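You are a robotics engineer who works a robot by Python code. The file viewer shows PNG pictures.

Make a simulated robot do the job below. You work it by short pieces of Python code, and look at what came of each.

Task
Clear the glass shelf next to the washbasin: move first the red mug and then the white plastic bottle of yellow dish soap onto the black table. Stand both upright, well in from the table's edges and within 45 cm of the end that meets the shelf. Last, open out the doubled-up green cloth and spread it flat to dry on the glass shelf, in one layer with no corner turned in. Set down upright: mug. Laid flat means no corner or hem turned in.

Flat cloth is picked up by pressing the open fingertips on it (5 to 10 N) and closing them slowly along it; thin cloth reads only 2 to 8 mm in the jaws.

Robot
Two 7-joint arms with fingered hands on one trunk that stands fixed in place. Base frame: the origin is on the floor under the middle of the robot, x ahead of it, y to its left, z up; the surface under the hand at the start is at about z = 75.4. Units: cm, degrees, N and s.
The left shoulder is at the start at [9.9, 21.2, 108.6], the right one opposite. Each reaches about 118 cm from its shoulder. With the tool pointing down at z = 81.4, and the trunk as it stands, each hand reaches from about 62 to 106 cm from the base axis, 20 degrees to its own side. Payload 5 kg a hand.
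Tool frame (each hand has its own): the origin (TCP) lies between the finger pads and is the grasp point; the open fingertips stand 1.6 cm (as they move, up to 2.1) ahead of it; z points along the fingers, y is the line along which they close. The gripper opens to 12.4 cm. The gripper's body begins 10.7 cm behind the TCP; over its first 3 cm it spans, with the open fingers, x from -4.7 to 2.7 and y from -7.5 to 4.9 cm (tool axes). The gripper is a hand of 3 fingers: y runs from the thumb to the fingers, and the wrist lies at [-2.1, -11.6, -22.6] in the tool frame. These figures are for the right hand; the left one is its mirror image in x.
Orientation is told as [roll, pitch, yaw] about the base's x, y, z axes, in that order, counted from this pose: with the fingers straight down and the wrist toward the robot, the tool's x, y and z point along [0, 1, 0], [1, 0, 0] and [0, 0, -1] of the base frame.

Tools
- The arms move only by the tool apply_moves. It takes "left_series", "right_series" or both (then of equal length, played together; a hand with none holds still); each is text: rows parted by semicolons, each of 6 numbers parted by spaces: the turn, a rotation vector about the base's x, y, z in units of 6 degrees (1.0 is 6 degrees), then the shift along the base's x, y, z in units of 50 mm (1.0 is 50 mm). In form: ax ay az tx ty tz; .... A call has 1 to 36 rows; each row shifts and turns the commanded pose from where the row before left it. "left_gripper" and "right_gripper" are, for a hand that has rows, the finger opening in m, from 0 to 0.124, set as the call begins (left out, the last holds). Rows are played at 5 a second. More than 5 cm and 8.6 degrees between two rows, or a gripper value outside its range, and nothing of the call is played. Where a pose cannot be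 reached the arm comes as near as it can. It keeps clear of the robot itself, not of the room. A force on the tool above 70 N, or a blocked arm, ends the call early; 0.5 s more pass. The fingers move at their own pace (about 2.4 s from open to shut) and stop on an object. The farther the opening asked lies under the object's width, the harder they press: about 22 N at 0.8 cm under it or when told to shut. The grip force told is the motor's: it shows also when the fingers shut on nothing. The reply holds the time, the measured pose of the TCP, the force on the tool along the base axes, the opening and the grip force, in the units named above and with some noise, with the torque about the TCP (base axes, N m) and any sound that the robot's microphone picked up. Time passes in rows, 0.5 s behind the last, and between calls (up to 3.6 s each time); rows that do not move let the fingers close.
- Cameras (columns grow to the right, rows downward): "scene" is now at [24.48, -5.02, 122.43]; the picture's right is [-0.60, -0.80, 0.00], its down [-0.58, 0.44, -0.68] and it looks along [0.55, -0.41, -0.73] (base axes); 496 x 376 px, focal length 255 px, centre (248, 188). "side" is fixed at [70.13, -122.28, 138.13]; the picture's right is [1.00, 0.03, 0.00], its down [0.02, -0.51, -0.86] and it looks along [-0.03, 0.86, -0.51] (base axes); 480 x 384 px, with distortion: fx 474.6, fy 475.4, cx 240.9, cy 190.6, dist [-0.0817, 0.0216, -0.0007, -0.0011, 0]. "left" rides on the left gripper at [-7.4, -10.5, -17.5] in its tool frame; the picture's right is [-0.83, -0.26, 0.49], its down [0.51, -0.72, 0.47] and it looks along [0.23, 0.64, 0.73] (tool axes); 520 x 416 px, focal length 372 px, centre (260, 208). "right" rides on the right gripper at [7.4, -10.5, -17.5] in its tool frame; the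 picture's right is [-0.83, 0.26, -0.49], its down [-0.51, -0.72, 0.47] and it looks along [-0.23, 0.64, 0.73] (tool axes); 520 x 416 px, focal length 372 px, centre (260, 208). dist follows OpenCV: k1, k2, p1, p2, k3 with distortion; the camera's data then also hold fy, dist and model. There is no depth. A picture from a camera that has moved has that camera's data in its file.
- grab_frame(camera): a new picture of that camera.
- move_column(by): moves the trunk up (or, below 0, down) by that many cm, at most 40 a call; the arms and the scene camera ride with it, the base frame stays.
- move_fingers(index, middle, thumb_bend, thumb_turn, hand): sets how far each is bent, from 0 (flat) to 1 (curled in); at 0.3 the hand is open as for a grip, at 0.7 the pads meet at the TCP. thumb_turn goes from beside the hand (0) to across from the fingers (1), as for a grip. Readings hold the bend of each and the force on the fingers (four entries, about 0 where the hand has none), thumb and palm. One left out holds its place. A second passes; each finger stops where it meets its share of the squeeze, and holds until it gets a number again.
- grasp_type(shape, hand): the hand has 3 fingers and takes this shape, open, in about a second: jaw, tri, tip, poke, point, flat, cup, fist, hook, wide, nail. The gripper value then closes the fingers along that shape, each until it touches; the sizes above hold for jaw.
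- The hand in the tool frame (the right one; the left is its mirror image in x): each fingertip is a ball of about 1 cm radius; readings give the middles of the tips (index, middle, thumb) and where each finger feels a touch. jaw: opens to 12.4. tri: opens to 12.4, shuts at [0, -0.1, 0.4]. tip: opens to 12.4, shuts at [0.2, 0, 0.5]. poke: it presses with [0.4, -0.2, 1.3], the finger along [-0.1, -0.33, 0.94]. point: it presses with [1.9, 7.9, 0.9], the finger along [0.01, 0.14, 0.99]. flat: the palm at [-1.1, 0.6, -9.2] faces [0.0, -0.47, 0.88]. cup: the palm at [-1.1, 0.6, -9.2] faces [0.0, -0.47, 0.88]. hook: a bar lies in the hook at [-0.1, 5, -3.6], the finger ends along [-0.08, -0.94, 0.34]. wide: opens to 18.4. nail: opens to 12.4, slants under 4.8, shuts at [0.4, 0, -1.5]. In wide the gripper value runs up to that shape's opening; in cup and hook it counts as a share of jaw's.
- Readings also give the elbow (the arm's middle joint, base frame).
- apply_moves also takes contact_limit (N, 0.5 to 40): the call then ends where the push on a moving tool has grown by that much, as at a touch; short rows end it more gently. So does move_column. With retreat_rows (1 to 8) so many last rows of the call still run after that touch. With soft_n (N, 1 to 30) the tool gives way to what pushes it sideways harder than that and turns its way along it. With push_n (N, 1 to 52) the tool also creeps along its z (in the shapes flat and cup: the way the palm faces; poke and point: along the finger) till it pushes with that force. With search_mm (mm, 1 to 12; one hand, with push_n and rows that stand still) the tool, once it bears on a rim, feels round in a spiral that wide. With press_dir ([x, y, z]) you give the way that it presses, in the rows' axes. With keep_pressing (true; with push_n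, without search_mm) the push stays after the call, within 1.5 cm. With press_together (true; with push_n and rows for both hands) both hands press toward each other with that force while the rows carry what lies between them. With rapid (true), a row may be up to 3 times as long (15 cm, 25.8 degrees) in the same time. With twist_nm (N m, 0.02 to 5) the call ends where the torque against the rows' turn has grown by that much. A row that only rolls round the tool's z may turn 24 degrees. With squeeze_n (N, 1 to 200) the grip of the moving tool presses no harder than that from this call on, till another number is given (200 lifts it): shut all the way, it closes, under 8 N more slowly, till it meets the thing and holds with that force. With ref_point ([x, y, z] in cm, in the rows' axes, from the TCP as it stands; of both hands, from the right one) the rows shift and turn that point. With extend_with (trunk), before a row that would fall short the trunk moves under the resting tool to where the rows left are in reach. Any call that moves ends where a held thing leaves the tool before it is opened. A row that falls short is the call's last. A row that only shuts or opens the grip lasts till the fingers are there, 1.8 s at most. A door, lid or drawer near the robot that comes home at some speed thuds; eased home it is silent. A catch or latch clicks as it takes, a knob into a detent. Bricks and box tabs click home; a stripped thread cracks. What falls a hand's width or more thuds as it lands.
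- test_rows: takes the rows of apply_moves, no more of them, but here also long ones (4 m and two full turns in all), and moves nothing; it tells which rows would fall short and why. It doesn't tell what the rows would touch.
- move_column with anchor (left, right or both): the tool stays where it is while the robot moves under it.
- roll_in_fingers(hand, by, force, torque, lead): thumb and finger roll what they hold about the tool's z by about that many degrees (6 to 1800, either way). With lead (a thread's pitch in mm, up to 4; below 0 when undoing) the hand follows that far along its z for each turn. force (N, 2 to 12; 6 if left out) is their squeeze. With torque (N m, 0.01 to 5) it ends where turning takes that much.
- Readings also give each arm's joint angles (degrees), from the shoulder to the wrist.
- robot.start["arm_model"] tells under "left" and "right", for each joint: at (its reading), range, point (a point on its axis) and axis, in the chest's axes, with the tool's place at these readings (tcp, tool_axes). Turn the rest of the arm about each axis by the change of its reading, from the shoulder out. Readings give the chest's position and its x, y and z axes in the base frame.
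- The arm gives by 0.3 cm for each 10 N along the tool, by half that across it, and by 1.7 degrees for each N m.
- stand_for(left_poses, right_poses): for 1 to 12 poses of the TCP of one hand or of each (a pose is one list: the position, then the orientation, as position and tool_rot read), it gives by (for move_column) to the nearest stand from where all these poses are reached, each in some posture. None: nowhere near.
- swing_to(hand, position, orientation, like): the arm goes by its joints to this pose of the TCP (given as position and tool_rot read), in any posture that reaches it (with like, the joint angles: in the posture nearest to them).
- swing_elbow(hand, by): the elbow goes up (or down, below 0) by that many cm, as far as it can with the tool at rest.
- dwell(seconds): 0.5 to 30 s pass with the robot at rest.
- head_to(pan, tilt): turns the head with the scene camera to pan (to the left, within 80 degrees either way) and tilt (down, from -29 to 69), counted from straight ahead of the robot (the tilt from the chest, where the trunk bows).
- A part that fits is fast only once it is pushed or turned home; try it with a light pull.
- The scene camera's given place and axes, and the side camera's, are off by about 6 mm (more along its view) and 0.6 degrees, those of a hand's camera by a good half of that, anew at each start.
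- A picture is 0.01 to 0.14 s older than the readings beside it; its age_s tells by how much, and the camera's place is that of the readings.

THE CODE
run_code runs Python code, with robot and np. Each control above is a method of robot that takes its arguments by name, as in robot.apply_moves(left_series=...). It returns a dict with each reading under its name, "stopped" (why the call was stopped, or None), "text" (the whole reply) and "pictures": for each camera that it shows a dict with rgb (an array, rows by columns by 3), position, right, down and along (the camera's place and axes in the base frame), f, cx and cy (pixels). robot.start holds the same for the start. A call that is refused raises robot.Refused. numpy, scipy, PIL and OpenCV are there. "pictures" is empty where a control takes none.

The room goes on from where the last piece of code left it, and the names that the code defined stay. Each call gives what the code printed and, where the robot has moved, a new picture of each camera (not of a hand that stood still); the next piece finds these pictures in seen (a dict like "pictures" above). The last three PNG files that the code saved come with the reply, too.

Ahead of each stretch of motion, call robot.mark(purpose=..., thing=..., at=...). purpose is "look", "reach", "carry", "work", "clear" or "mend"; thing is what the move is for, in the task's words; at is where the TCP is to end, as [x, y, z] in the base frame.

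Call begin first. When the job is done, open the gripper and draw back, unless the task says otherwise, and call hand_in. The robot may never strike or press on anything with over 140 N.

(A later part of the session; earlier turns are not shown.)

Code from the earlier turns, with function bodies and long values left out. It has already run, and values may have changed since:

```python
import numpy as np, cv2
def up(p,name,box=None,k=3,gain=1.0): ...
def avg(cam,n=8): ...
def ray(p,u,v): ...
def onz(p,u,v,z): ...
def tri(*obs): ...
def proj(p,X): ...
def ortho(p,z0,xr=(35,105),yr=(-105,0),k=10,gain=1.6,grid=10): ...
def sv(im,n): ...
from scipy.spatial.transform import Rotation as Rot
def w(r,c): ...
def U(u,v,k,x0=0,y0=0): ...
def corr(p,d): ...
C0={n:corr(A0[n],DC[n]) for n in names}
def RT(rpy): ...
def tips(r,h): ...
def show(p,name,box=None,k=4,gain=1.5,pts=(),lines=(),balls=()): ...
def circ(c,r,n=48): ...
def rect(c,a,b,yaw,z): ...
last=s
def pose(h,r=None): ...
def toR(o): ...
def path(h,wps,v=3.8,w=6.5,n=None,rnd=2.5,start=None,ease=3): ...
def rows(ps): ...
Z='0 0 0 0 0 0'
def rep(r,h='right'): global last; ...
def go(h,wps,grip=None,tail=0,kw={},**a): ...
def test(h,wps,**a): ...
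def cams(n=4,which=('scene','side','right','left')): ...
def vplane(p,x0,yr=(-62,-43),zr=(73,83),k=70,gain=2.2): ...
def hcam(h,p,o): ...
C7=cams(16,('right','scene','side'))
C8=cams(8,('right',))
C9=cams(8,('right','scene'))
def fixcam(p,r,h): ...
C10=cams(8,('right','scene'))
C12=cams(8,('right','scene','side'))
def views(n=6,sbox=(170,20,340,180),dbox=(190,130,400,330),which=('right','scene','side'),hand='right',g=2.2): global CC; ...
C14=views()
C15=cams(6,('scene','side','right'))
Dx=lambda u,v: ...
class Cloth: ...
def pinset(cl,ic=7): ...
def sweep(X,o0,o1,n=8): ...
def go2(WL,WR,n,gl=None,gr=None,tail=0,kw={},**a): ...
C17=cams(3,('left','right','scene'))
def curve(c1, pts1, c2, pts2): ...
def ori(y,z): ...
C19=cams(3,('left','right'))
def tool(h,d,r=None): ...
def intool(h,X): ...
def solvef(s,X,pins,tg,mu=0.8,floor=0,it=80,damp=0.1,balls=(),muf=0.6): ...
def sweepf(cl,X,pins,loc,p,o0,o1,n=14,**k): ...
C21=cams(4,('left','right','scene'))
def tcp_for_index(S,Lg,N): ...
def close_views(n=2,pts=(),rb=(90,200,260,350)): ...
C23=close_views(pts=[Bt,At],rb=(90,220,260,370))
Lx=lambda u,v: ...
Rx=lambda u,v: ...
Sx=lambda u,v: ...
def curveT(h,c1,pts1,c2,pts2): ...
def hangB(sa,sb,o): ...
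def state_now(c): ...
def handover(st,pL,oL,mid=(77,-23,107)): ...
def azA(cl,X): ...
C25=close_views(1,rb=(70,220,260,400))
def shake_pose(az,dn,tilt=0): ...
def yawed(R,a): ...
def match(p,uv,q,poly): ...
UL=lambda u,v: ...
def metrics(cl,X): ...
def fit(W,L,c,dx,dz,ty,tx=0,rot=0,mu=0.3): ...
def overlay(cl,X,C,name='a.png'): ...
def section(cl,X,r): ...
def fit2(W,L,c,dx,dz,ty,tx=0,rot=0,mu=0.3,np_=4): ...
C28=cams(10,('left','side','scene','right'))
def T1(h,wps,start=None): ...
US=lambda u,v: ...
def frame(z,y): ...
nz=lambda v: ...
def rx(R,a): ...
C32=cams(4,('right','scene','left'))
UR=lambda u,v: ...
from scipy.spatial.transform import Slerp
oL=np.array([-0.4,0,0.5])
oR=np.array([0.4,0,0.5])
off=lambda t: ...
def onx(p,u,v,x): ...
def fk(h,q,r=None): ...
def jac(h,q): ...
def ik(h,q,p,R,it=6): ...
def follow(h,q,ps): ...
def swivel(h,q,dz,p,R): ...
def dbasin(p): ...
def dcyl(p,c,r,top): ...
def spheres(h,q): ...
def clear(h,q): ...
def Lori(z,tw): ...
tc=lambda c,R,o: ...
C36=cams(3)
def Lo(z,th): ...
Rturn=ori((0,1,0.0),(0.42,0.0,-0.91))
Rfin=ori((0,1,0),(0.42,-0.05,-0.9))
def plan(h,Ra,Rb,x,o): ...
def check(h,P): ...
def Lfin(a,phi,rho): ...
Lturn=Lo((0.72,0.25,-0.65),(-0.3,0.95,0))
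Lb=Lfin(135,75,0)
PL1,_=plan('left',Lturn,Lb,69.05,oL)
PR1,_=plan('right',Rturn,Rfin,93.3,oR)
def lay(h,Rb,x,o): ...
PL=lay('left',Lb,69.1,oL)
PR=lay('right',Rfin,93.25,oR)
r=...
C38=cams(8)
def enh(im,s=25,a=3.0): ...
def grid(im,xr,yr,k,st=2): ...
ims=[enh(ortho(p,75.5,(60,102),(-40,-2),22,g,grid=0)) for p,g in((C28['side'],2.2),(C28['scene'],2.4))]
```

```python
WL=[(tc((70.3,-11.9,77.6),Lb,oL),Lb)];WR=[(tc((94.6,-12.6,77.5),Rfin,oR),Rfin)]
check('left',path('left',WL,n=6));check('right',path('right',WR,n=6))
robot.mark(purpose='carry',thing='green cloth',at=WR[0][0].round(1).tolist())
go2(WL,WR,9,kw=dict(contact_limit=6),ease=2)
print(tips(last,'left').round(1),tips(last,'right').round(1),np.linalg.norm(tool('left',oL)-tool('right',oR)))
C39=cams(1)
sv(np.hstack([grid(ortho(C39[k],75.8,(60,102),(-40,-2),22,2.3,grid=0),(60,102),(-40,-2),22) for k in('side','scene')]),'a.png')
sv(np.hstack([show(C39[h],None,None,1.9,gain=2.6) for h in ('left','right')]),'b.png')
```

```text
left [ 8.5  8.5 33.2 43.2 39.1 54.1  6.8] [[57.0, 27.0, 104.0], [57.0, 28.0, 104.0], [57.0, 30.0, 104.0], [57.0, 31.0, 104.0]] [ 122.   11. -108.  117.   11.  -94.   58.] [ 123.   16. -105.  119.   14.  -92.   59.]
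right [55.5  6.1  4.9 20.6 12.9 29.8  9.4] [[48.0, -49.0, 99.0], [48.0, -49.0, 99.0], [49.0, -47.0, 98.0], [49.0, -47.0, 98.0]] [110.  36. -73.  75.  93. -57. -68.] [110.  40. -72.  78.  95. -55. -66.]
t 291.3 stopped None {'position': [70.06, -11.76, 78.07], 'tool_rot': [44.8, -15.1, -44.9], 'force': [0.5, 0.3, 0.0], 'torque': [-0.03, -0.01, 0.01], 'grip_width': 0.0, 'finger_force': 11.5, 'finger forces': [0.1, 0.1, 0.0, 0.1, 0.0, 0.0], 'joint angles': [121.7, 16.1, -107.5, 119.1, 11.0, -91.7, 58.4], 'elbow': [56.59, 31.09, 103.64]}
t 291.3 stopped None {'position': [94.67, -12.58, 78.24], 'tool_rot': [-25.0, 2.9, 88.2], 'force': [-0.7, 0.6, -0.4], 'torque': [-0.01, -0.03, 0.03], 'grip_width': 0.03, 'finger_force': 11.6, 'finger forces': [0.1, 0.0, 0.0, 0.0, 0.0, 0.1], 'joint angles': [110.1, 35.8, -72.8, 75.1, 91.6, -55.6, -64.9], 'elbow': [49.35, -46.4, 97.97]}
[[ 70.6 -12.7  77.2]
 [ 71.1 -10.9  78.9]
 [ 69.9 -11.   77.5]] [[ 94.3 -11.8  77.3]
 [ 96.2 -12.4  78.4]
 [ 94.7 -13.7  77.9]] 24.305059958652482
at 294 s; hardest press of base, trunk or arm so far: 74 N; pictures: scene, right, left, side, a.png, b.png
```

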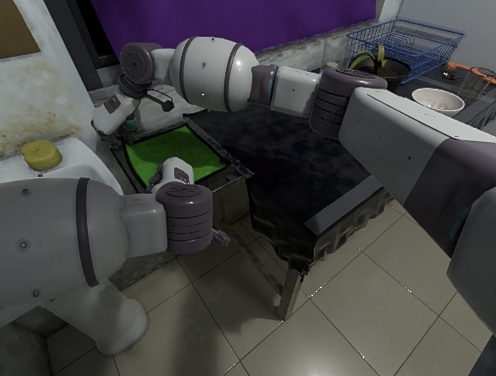

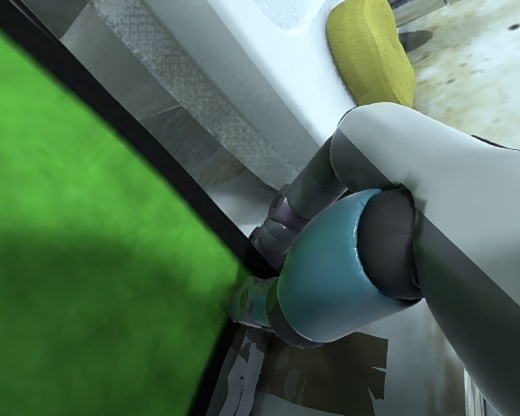

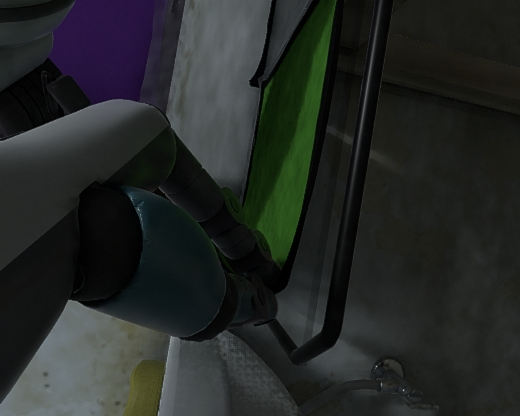

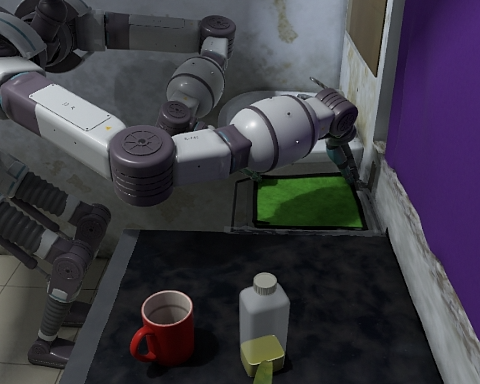

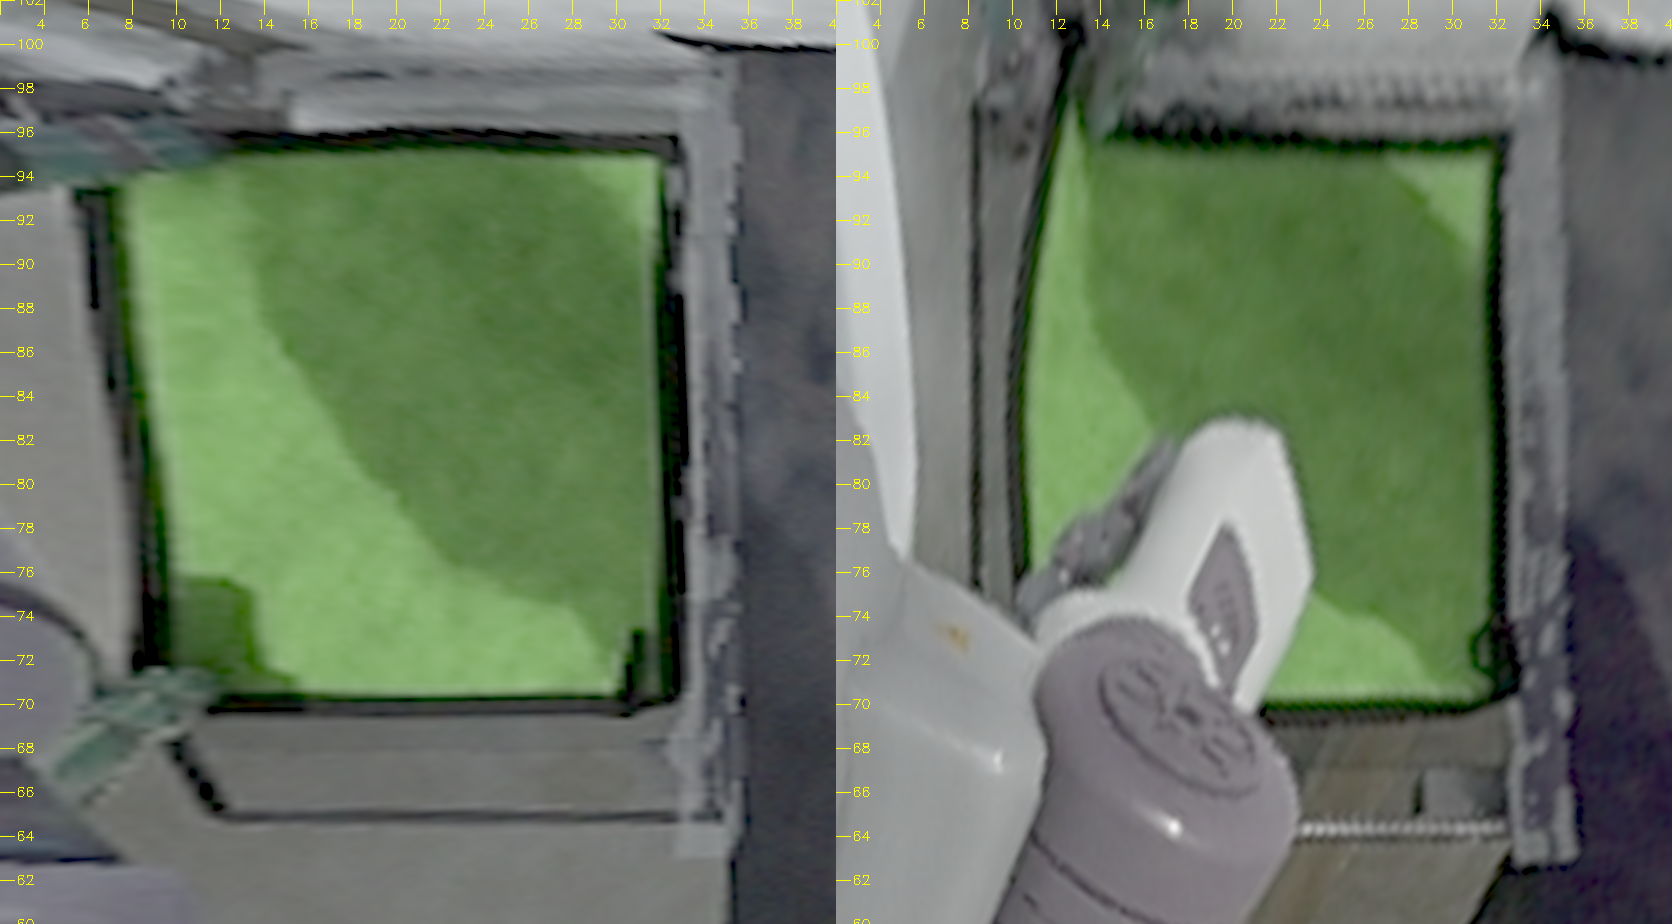

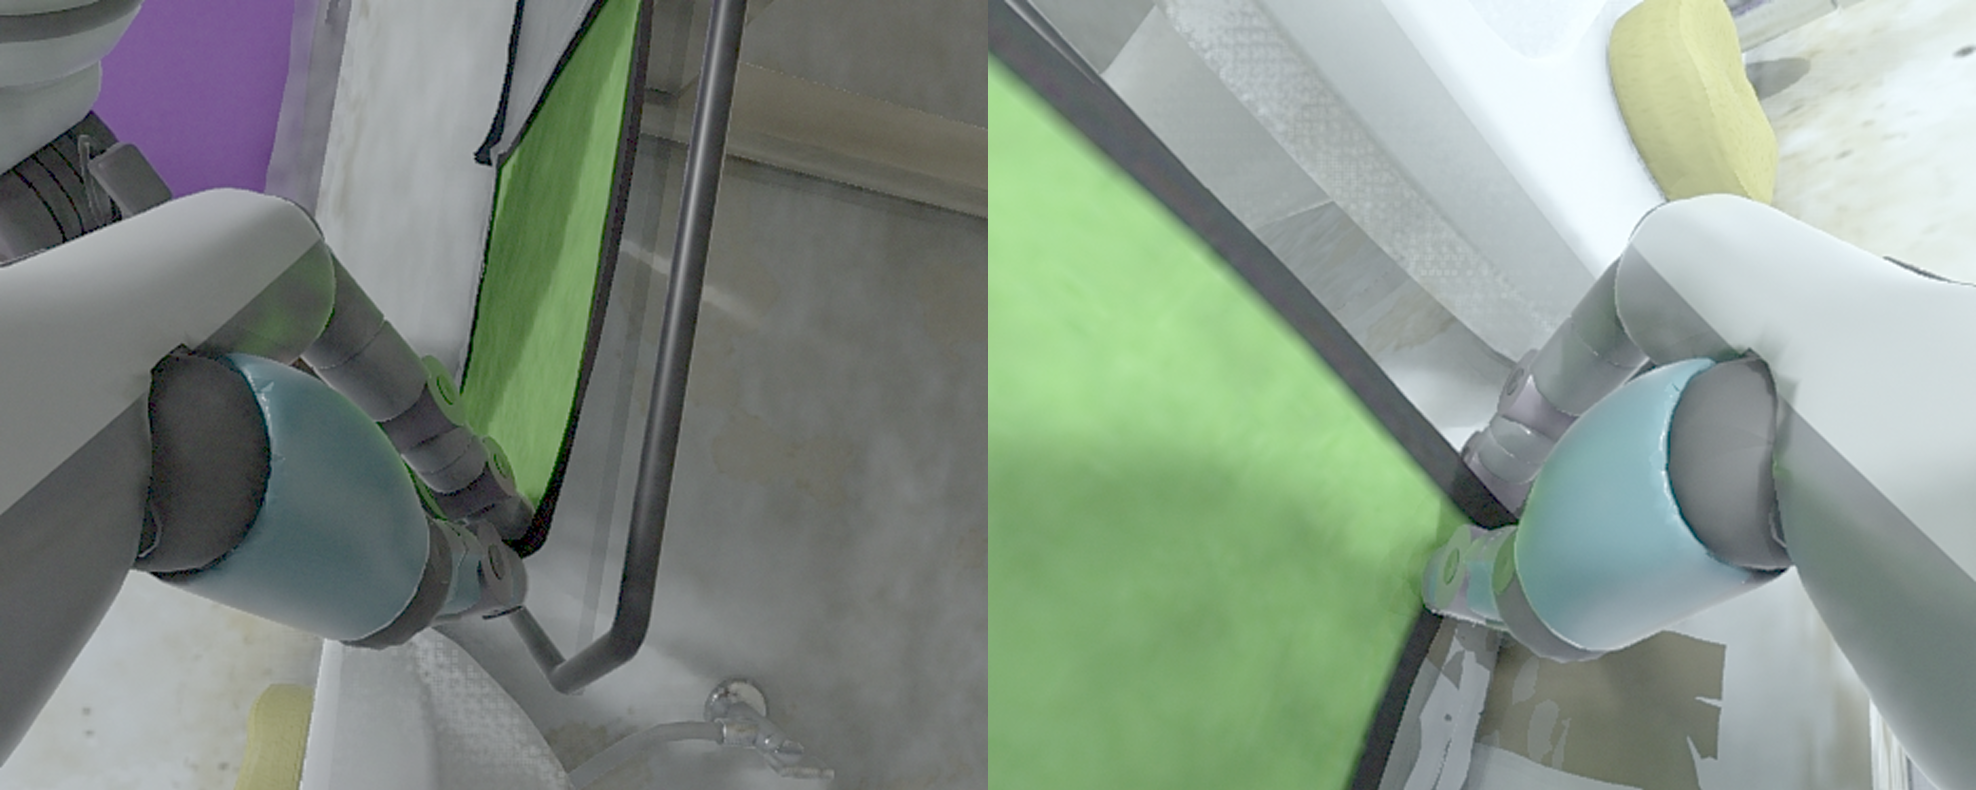

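```python
pL,RL=pose('left');pR,RR=pose('right')
WL=[(pL+[-1.2,0.9,0.3],None),(pL+[-4.5,0.3,5],None)];WR=[(pR+[0,0.7,0.3],None),(pR+[-0.8,0.9,5.5],None)]
PL=path('left',WL,n=9,rnd=0.5,ease=3);PR=path('right',WR,n=9,rnd=0.5,ease=3)
check('left',PL);check('right',PR)
robot.mark(purpose='clear',thing='green cloth',at=WR[-1][0].round(1).tolist())
r=robot.apply_moves(left_series=(Z+'; ')*3+rows(PL),right_series=(Z+'; ')*3+rows(PR),left_gripper=0.024,right_gripper=0.022);rep(r,'left');rep(r,'right')
C40=cams(2)
sv(np.hstack([grid(ortho(C40[k],75.8,(60,102),(-40,-2),22,2.3,grid=0),(60,102),(-40,-2),22) for k in('side','scene')]),'a.png')
sv(np.hstack([show(C40[h],None,None,1.9,gain=2.6) for h in ('left','right')]),'b.png')
```

```text
left [ 7.7  8.2 33.3 47.4 43.5 58.3  6.7] [[57.0, 31.0, 104.0], [56.0, 32.0, 104.0], [57.0, 31.0, 105.0], [57.0, 31.0, 106.0]] [ 122.   16. -108.  119.   11.  -99.   58.] [ 124.   17. -104.  126.   15.  -92.   59.]
right [54.5  6.   5.  21.2 14.1 30.9  9.6] [[49.0, -47.0, 98.0], [50.0, -46.0, 99.0], [50.0, -47.0, 100.0], [50.0, -47.0, 101.0]] [110.  36. -73.  75.  91. -59. -65.] [114.  36. -72.  78.  92. -56. -61.]
t 297.9 stopped None {'position': [65.51, -11.57, 83.29], 'tool_rot': [44.8, -15.1, -44.9], 'force': [0.8, 0.1, 1.2], 'torque': [0.04, 0.02, 0.0], 'grip_width': 2.44, 'finger_force': 0.0, 'finger forces': [0.0, 0.0, 0.0, 0.0, 0.0, 0.0], 'joint angles': [124.9, 15.8, -104.6, 126.2, 15.6, -98.5, 58.4], 'elbow': [57.0, 30.56, 106.44]}
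t 297.9 stopped None {'position': [93.95, -11.56, 83.67], 'tool_rot': [-25.0, 2.9, 88.2], 'force': [-0.1, -0.1, 0.1], 'torque': [0.0, 0.02, -0.01], 'grip_width': 2.46, 'finger_force': 0.0, 'finger forces': [0.0, 0.0, 0.1, 0.0, 0.0, 0.0], 'joint angles': [114.1, 36.4, -73.2, 77.8, 92.3, -58.2, -61.2], 'elbow': [49.85, -46.73, 101.12]}
at 298 s; hardest press of base, trunk or arm so far: 74 N; pictures: scene, right, left, side, a.png, b.png
```

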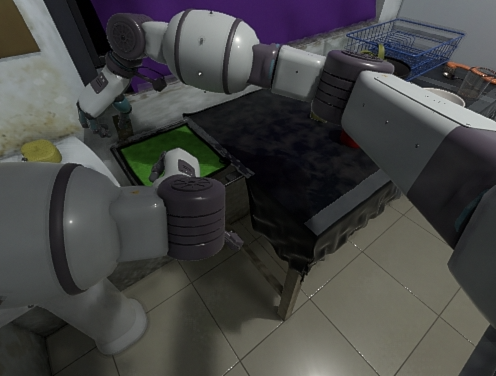

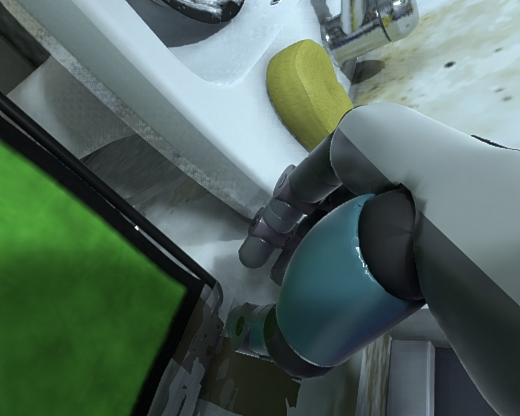

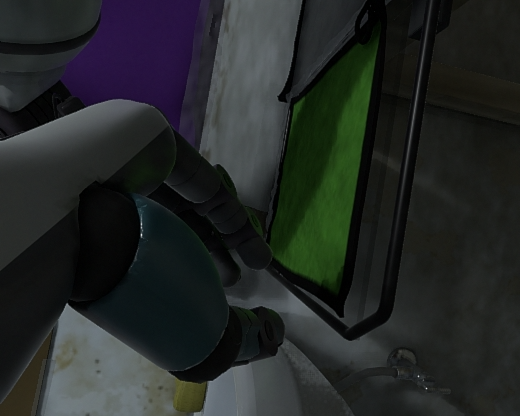

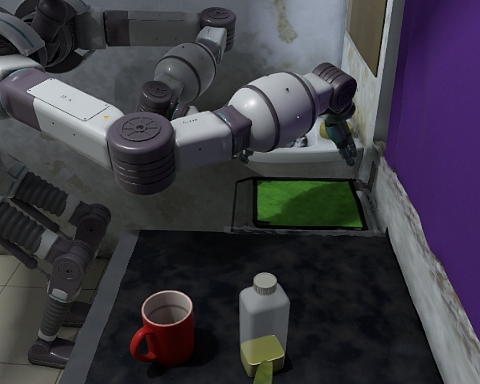

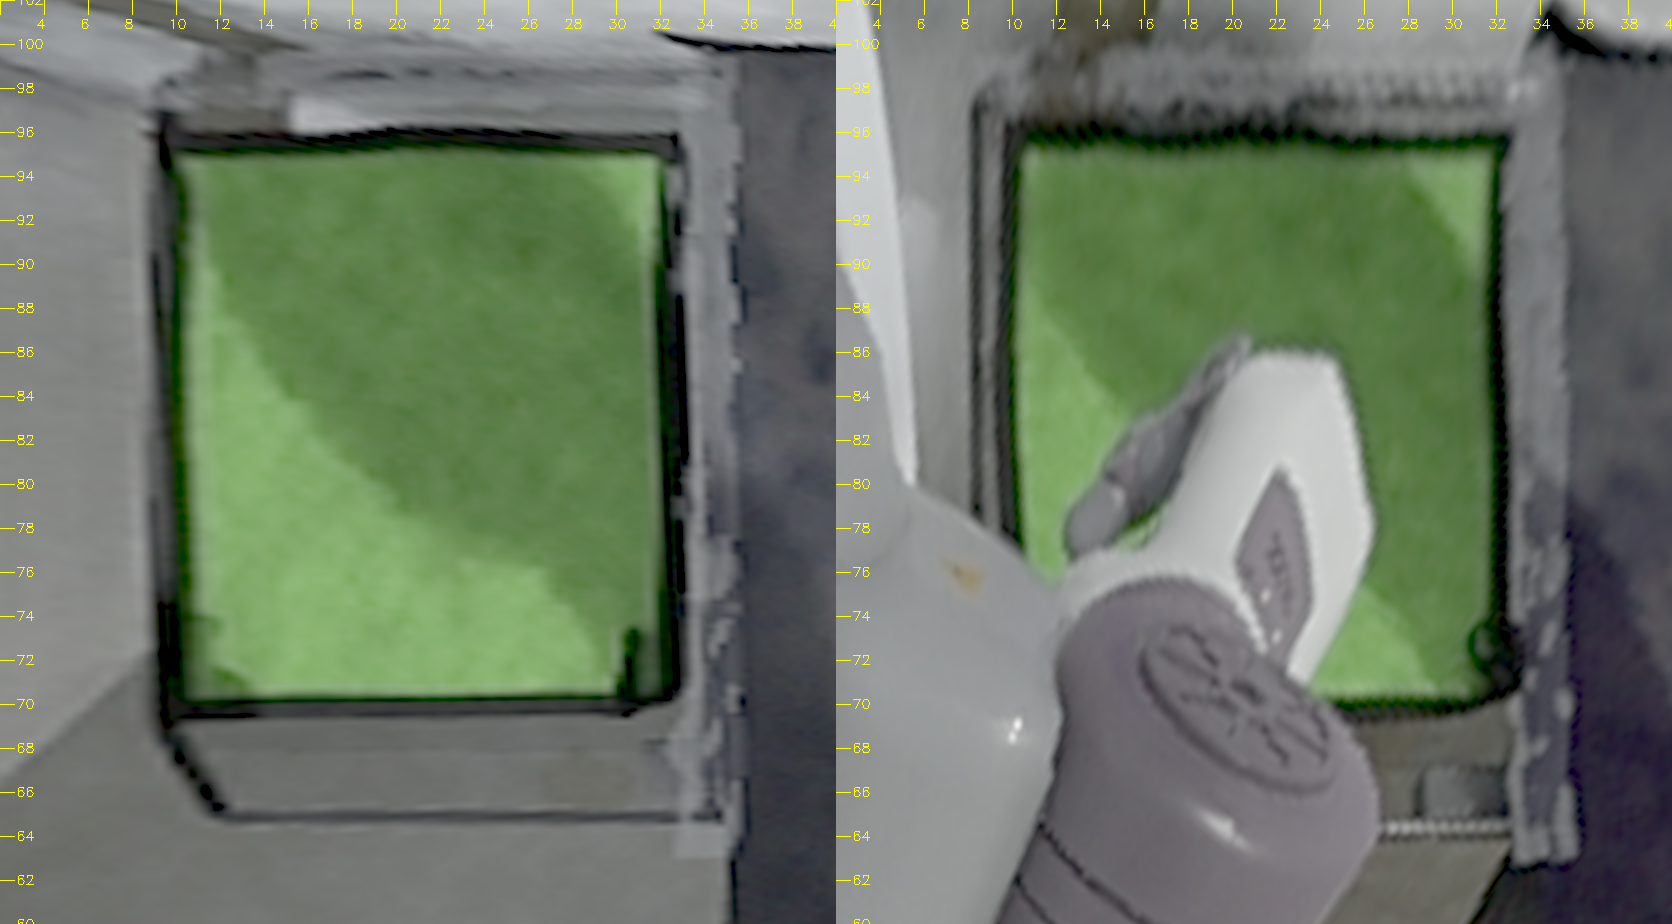

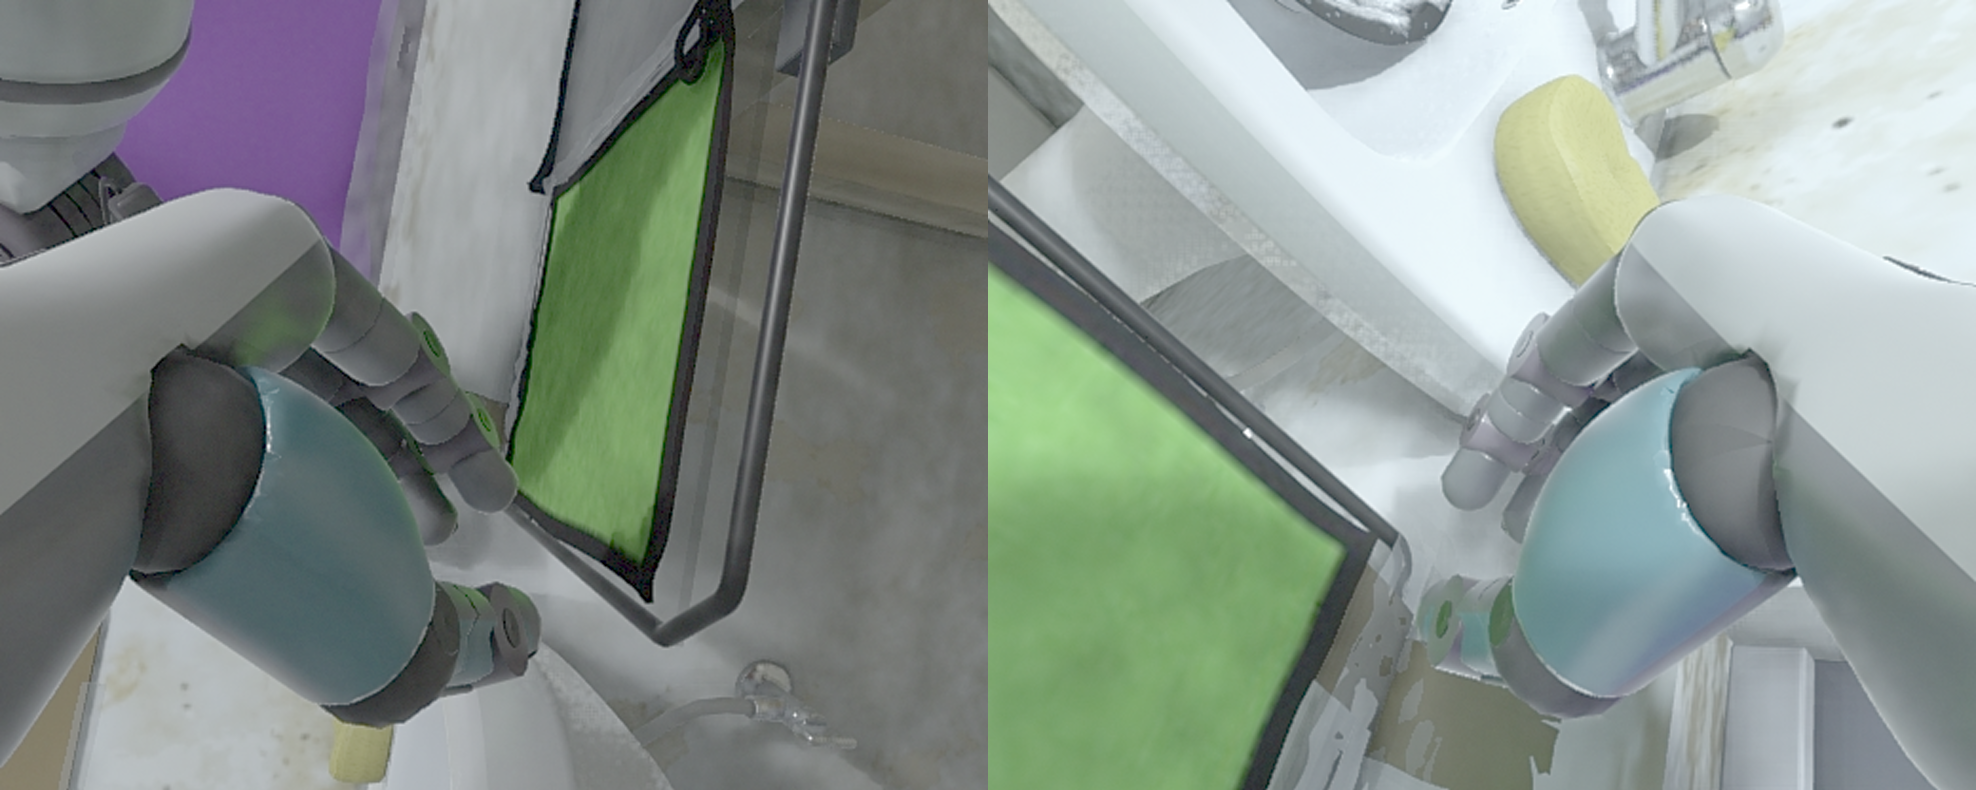

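```python
C41=cams(10)
a=show(C41['left'],None,(335,0,405,70),13,gain=3.8);b=show(C41['left'],None,(300,260,370,330),13,gain=3.8)
sv(np.hstack([a,b]),'a.png')
a=show(C41['side'],None,(245,205,280,240),26,gain=2.8);b=show(C41['scene'],None,(210,148,245,183),26,gain=2.8)
sv(np.hstack([a,b]),'b.png')
print(C41['left']['position'])
```

```text
[ 44.60145544 -15.75586012  87.58262543]
at 298 s; hardest press of base, trunk or arm so far: 74 N; pictures: a.png, b.png
```

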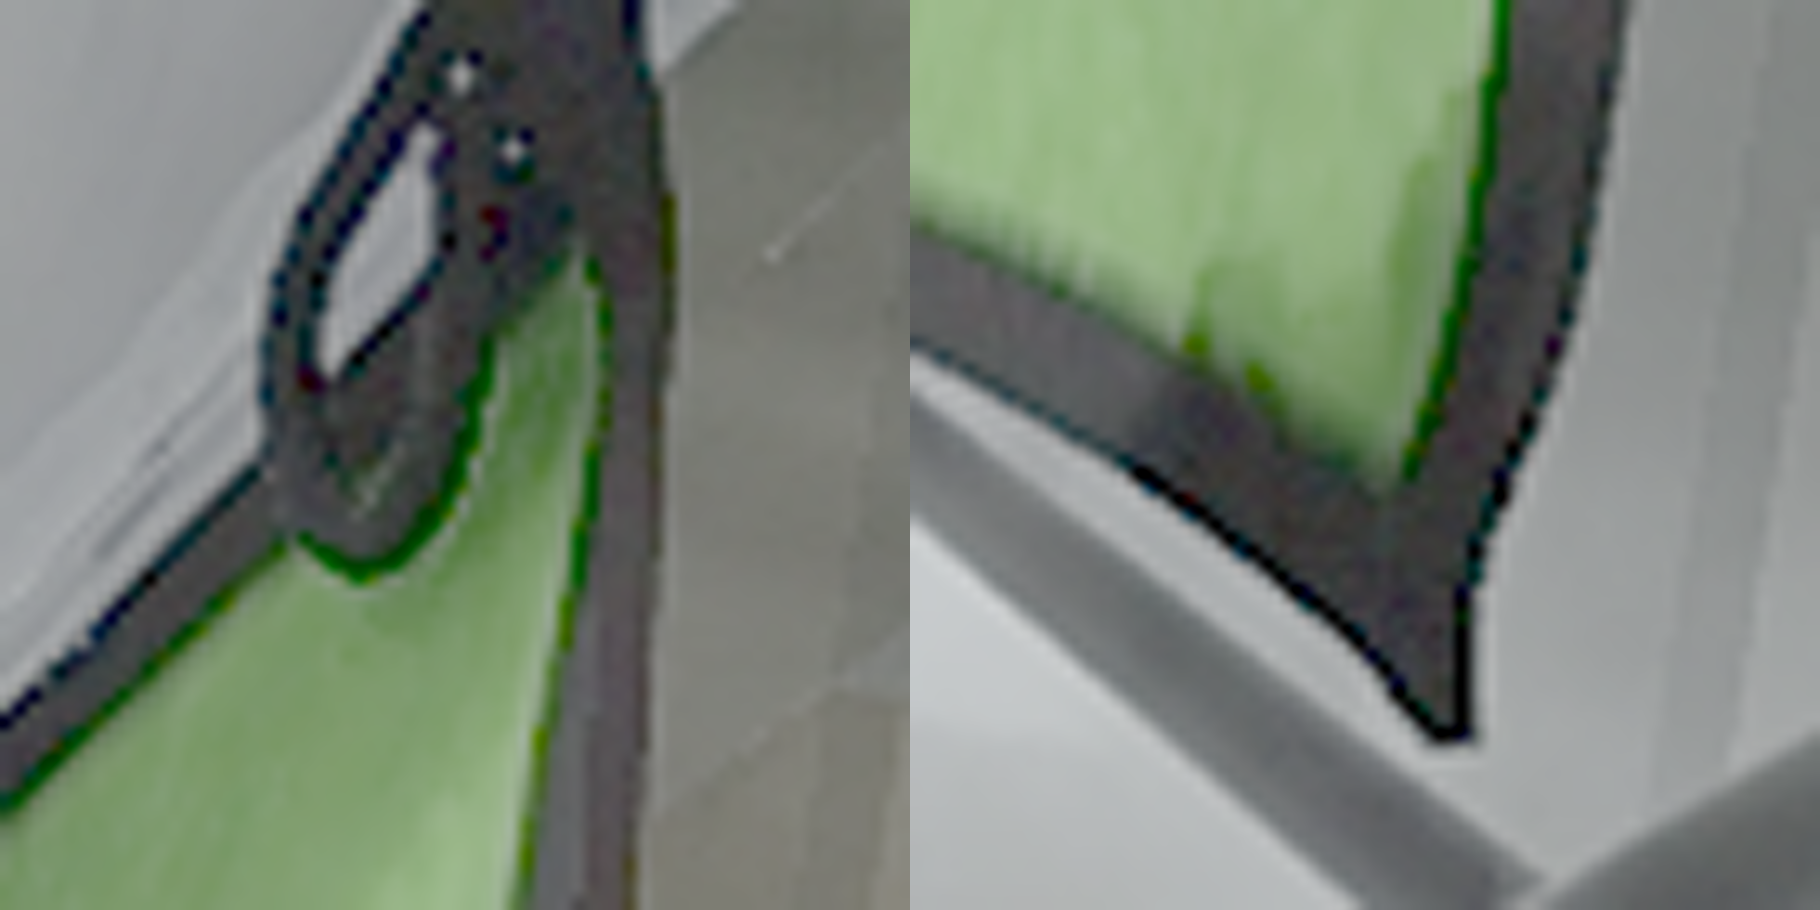

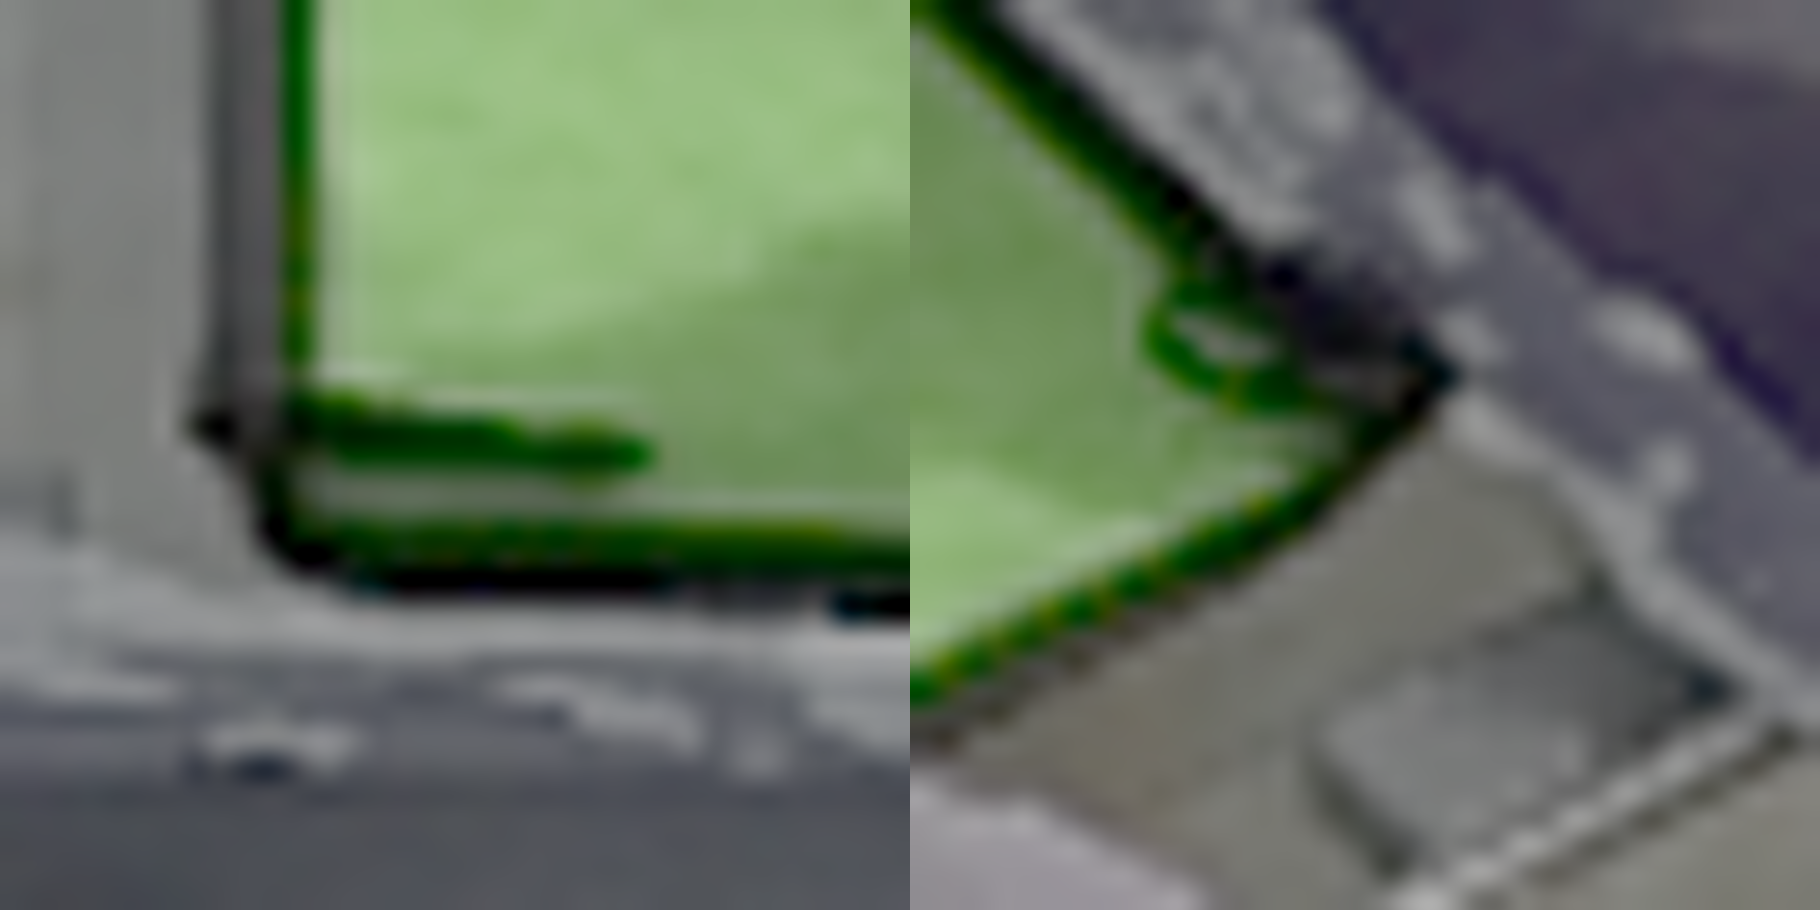

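```python
D_,S_,L_=C41['side'],C41['scene'],C41['left']
UD=lambda u,v:U(u,v,26,245,205);US=lambda u,v:U(u-910,v,26,210,148)
print('tip',tri((D_,*UD(200,425)),(S_,*US(1445,368))))
print('loop end',tri((D_,*UD(650,455)),(S_,*US(1160,330)),(L_,*U(335,565,13,335,0))))
for q in [(215,300),(215,380),(270,545),(330,585),(600,590)]: print(q,onz(D_,*UD(*q),75.8).round(1))
for q in [(1050,5),(1200,170),(1300,530),(1100,670),(920,760)]: print(q,onz(S_,*US(*q),75.8).round(1))
print('B',onz(L_,*U(1450-910,740,13,300,260),75.7).round(1),onz(L_,*U(1450-910,740,13,300,260),76.0).round(1))
```

```text
tip (array([ 69.55, -32.27,  77.08]), [0.06, 0.06])
loop end (array([ 73.38, -31.1 ,  76.02]), [0.12, 0.28, 0.24])
(215, 300) [ 69.6 -28.4  75.8]
(215, 380) [ 69.6 -29.7  75.8]
(270, 545) [ 70.1 -32.3  75.8]
(330, 585) [ 70.7 -32.9  75.8]
(600, 590) [ 73.  -32.9  75.8]
(1050, 5) [ 78.8 -33.   75.8]
(1200, 170) [ 75.3 -32.8  75.8]
(1300, 530) [ 69.7 -30.4  75.8]
(1100, 670) [ 69.2 -27.6  75.8]
(920, 760) [ 69.1 -25.4  75.8]
B [70.  -9.6 75.7] [69.4 -9.7 76. ]
at 298 s; hardest press of base, trunk or arm so far: 74 N; pictures: none, as the robot has not moved
```

```python
P0=robot.start['pictures']
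sv(np.hstack([show(P0['side'],None,(220,150,400,260),8,gain=2.4)[:880],show(P0['scene'],None,(100,100,260,230),6.8,gain=2.4)[:880]]),'a.png')
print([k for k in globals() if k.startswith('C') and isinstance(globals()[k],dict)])
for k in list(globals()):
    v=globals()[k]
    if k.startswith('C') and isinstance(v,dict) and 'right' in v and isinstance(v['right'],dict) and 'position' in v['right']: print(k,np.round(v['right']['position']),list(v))
```

```text
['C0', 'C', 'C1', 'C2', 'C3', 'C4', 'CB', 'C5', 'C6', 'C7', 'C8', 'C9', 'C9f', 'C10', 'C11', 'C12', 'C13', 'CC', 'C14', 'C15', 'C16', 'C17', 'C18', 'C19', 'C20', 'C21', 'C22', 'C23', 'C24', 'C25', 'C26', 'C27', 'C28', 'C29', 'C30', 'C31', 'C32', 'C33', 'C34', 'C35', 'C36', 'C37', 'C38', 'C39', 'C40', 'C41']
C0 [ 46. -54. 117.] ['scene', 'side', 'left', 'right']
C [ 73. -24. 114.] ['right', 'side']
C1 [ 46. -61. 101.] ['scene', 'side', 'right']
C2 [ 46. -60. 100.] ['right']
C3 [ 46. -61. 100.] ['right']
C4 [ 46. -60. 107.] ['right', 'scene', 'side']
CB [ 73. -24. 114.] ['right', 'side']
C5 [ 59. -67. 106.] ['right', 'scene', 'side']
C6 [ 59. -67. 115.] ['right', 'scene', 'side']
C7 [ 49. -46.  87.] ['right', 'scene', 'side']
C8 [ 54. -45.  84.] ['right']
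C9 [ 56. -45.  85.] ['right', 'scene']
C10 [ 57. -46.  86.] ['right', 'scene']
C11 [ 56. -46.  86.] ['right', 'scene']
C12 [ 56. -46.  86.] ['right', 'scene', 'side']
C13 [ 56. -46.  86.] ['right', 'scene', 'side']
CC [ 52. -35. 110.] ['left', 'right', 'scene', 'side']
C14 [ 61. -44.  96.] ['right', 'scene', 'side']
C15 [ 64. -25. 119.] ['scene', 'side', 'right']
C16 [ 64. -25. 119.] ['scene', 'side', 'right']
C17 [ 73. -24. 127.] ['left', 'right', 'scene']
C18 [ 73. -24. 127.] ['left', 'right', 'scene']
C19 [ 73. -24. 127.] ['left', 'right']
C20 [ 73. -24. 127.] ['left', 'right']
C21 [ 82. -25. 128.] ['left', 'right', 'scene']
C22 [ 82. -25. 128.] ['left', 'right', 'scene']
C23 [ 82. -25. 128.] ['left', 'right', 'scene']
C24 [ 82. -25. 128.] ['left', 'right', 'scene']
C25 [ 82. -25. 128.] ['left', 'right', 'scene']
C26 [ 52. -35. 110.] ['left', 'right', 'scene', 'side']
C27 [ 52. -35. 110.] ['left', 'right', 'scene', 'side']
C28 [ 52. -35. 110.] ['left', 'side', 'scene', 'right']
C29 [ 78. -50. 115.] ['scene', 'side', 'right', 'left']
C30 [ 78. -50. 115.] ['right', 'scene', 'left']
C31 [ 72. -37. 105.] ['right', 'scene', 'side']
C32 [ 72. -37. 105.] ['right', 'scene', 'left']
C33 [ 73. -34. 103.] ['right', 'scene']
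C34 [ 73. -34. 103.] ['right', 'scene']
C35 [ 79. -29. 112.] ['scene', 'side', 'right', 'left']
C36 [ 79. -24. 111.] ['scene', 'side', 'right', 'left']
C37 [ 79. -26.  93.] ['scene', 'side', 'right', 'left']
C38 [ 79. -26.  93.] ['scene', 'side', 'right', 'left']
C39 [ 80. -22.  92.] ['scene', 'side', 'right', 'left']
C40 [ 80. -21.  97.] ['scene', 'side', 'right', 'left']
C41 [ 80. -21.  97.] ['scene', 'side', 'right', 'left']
at 298 s; hardest press of base, trunk or arm so far: 74 N; pictures: none, as the robot has not moved
```

```python
sv(np.hstack([show(C0['side'],None,(220,150,400,260),6,gain=2.4)[:660],show(C0['scene'],None,(100,100,260,230),5.1,gain=2.4)[:660]]),'a.png')
sv(np.vstack([np.hstack([show(p['right'],None,(60,150,360,416),2.2,gain=2.8) for p in ps]) for ps in ((C7,C8,C9),(C10,C12,C14))]),'b.png')
sv(np.vstack([np.hstack([show(p['right'],None,(110,150,410,416),2.2,gain=2.8) for p in ps]) for ps in ((C15,C17,C19),(C21,C23,C25))]),'c.png')
```

```text
at 298 s; hardest press of base, trunk or arm so far: 74 N; pictures: a.png, b.png, c.png
```

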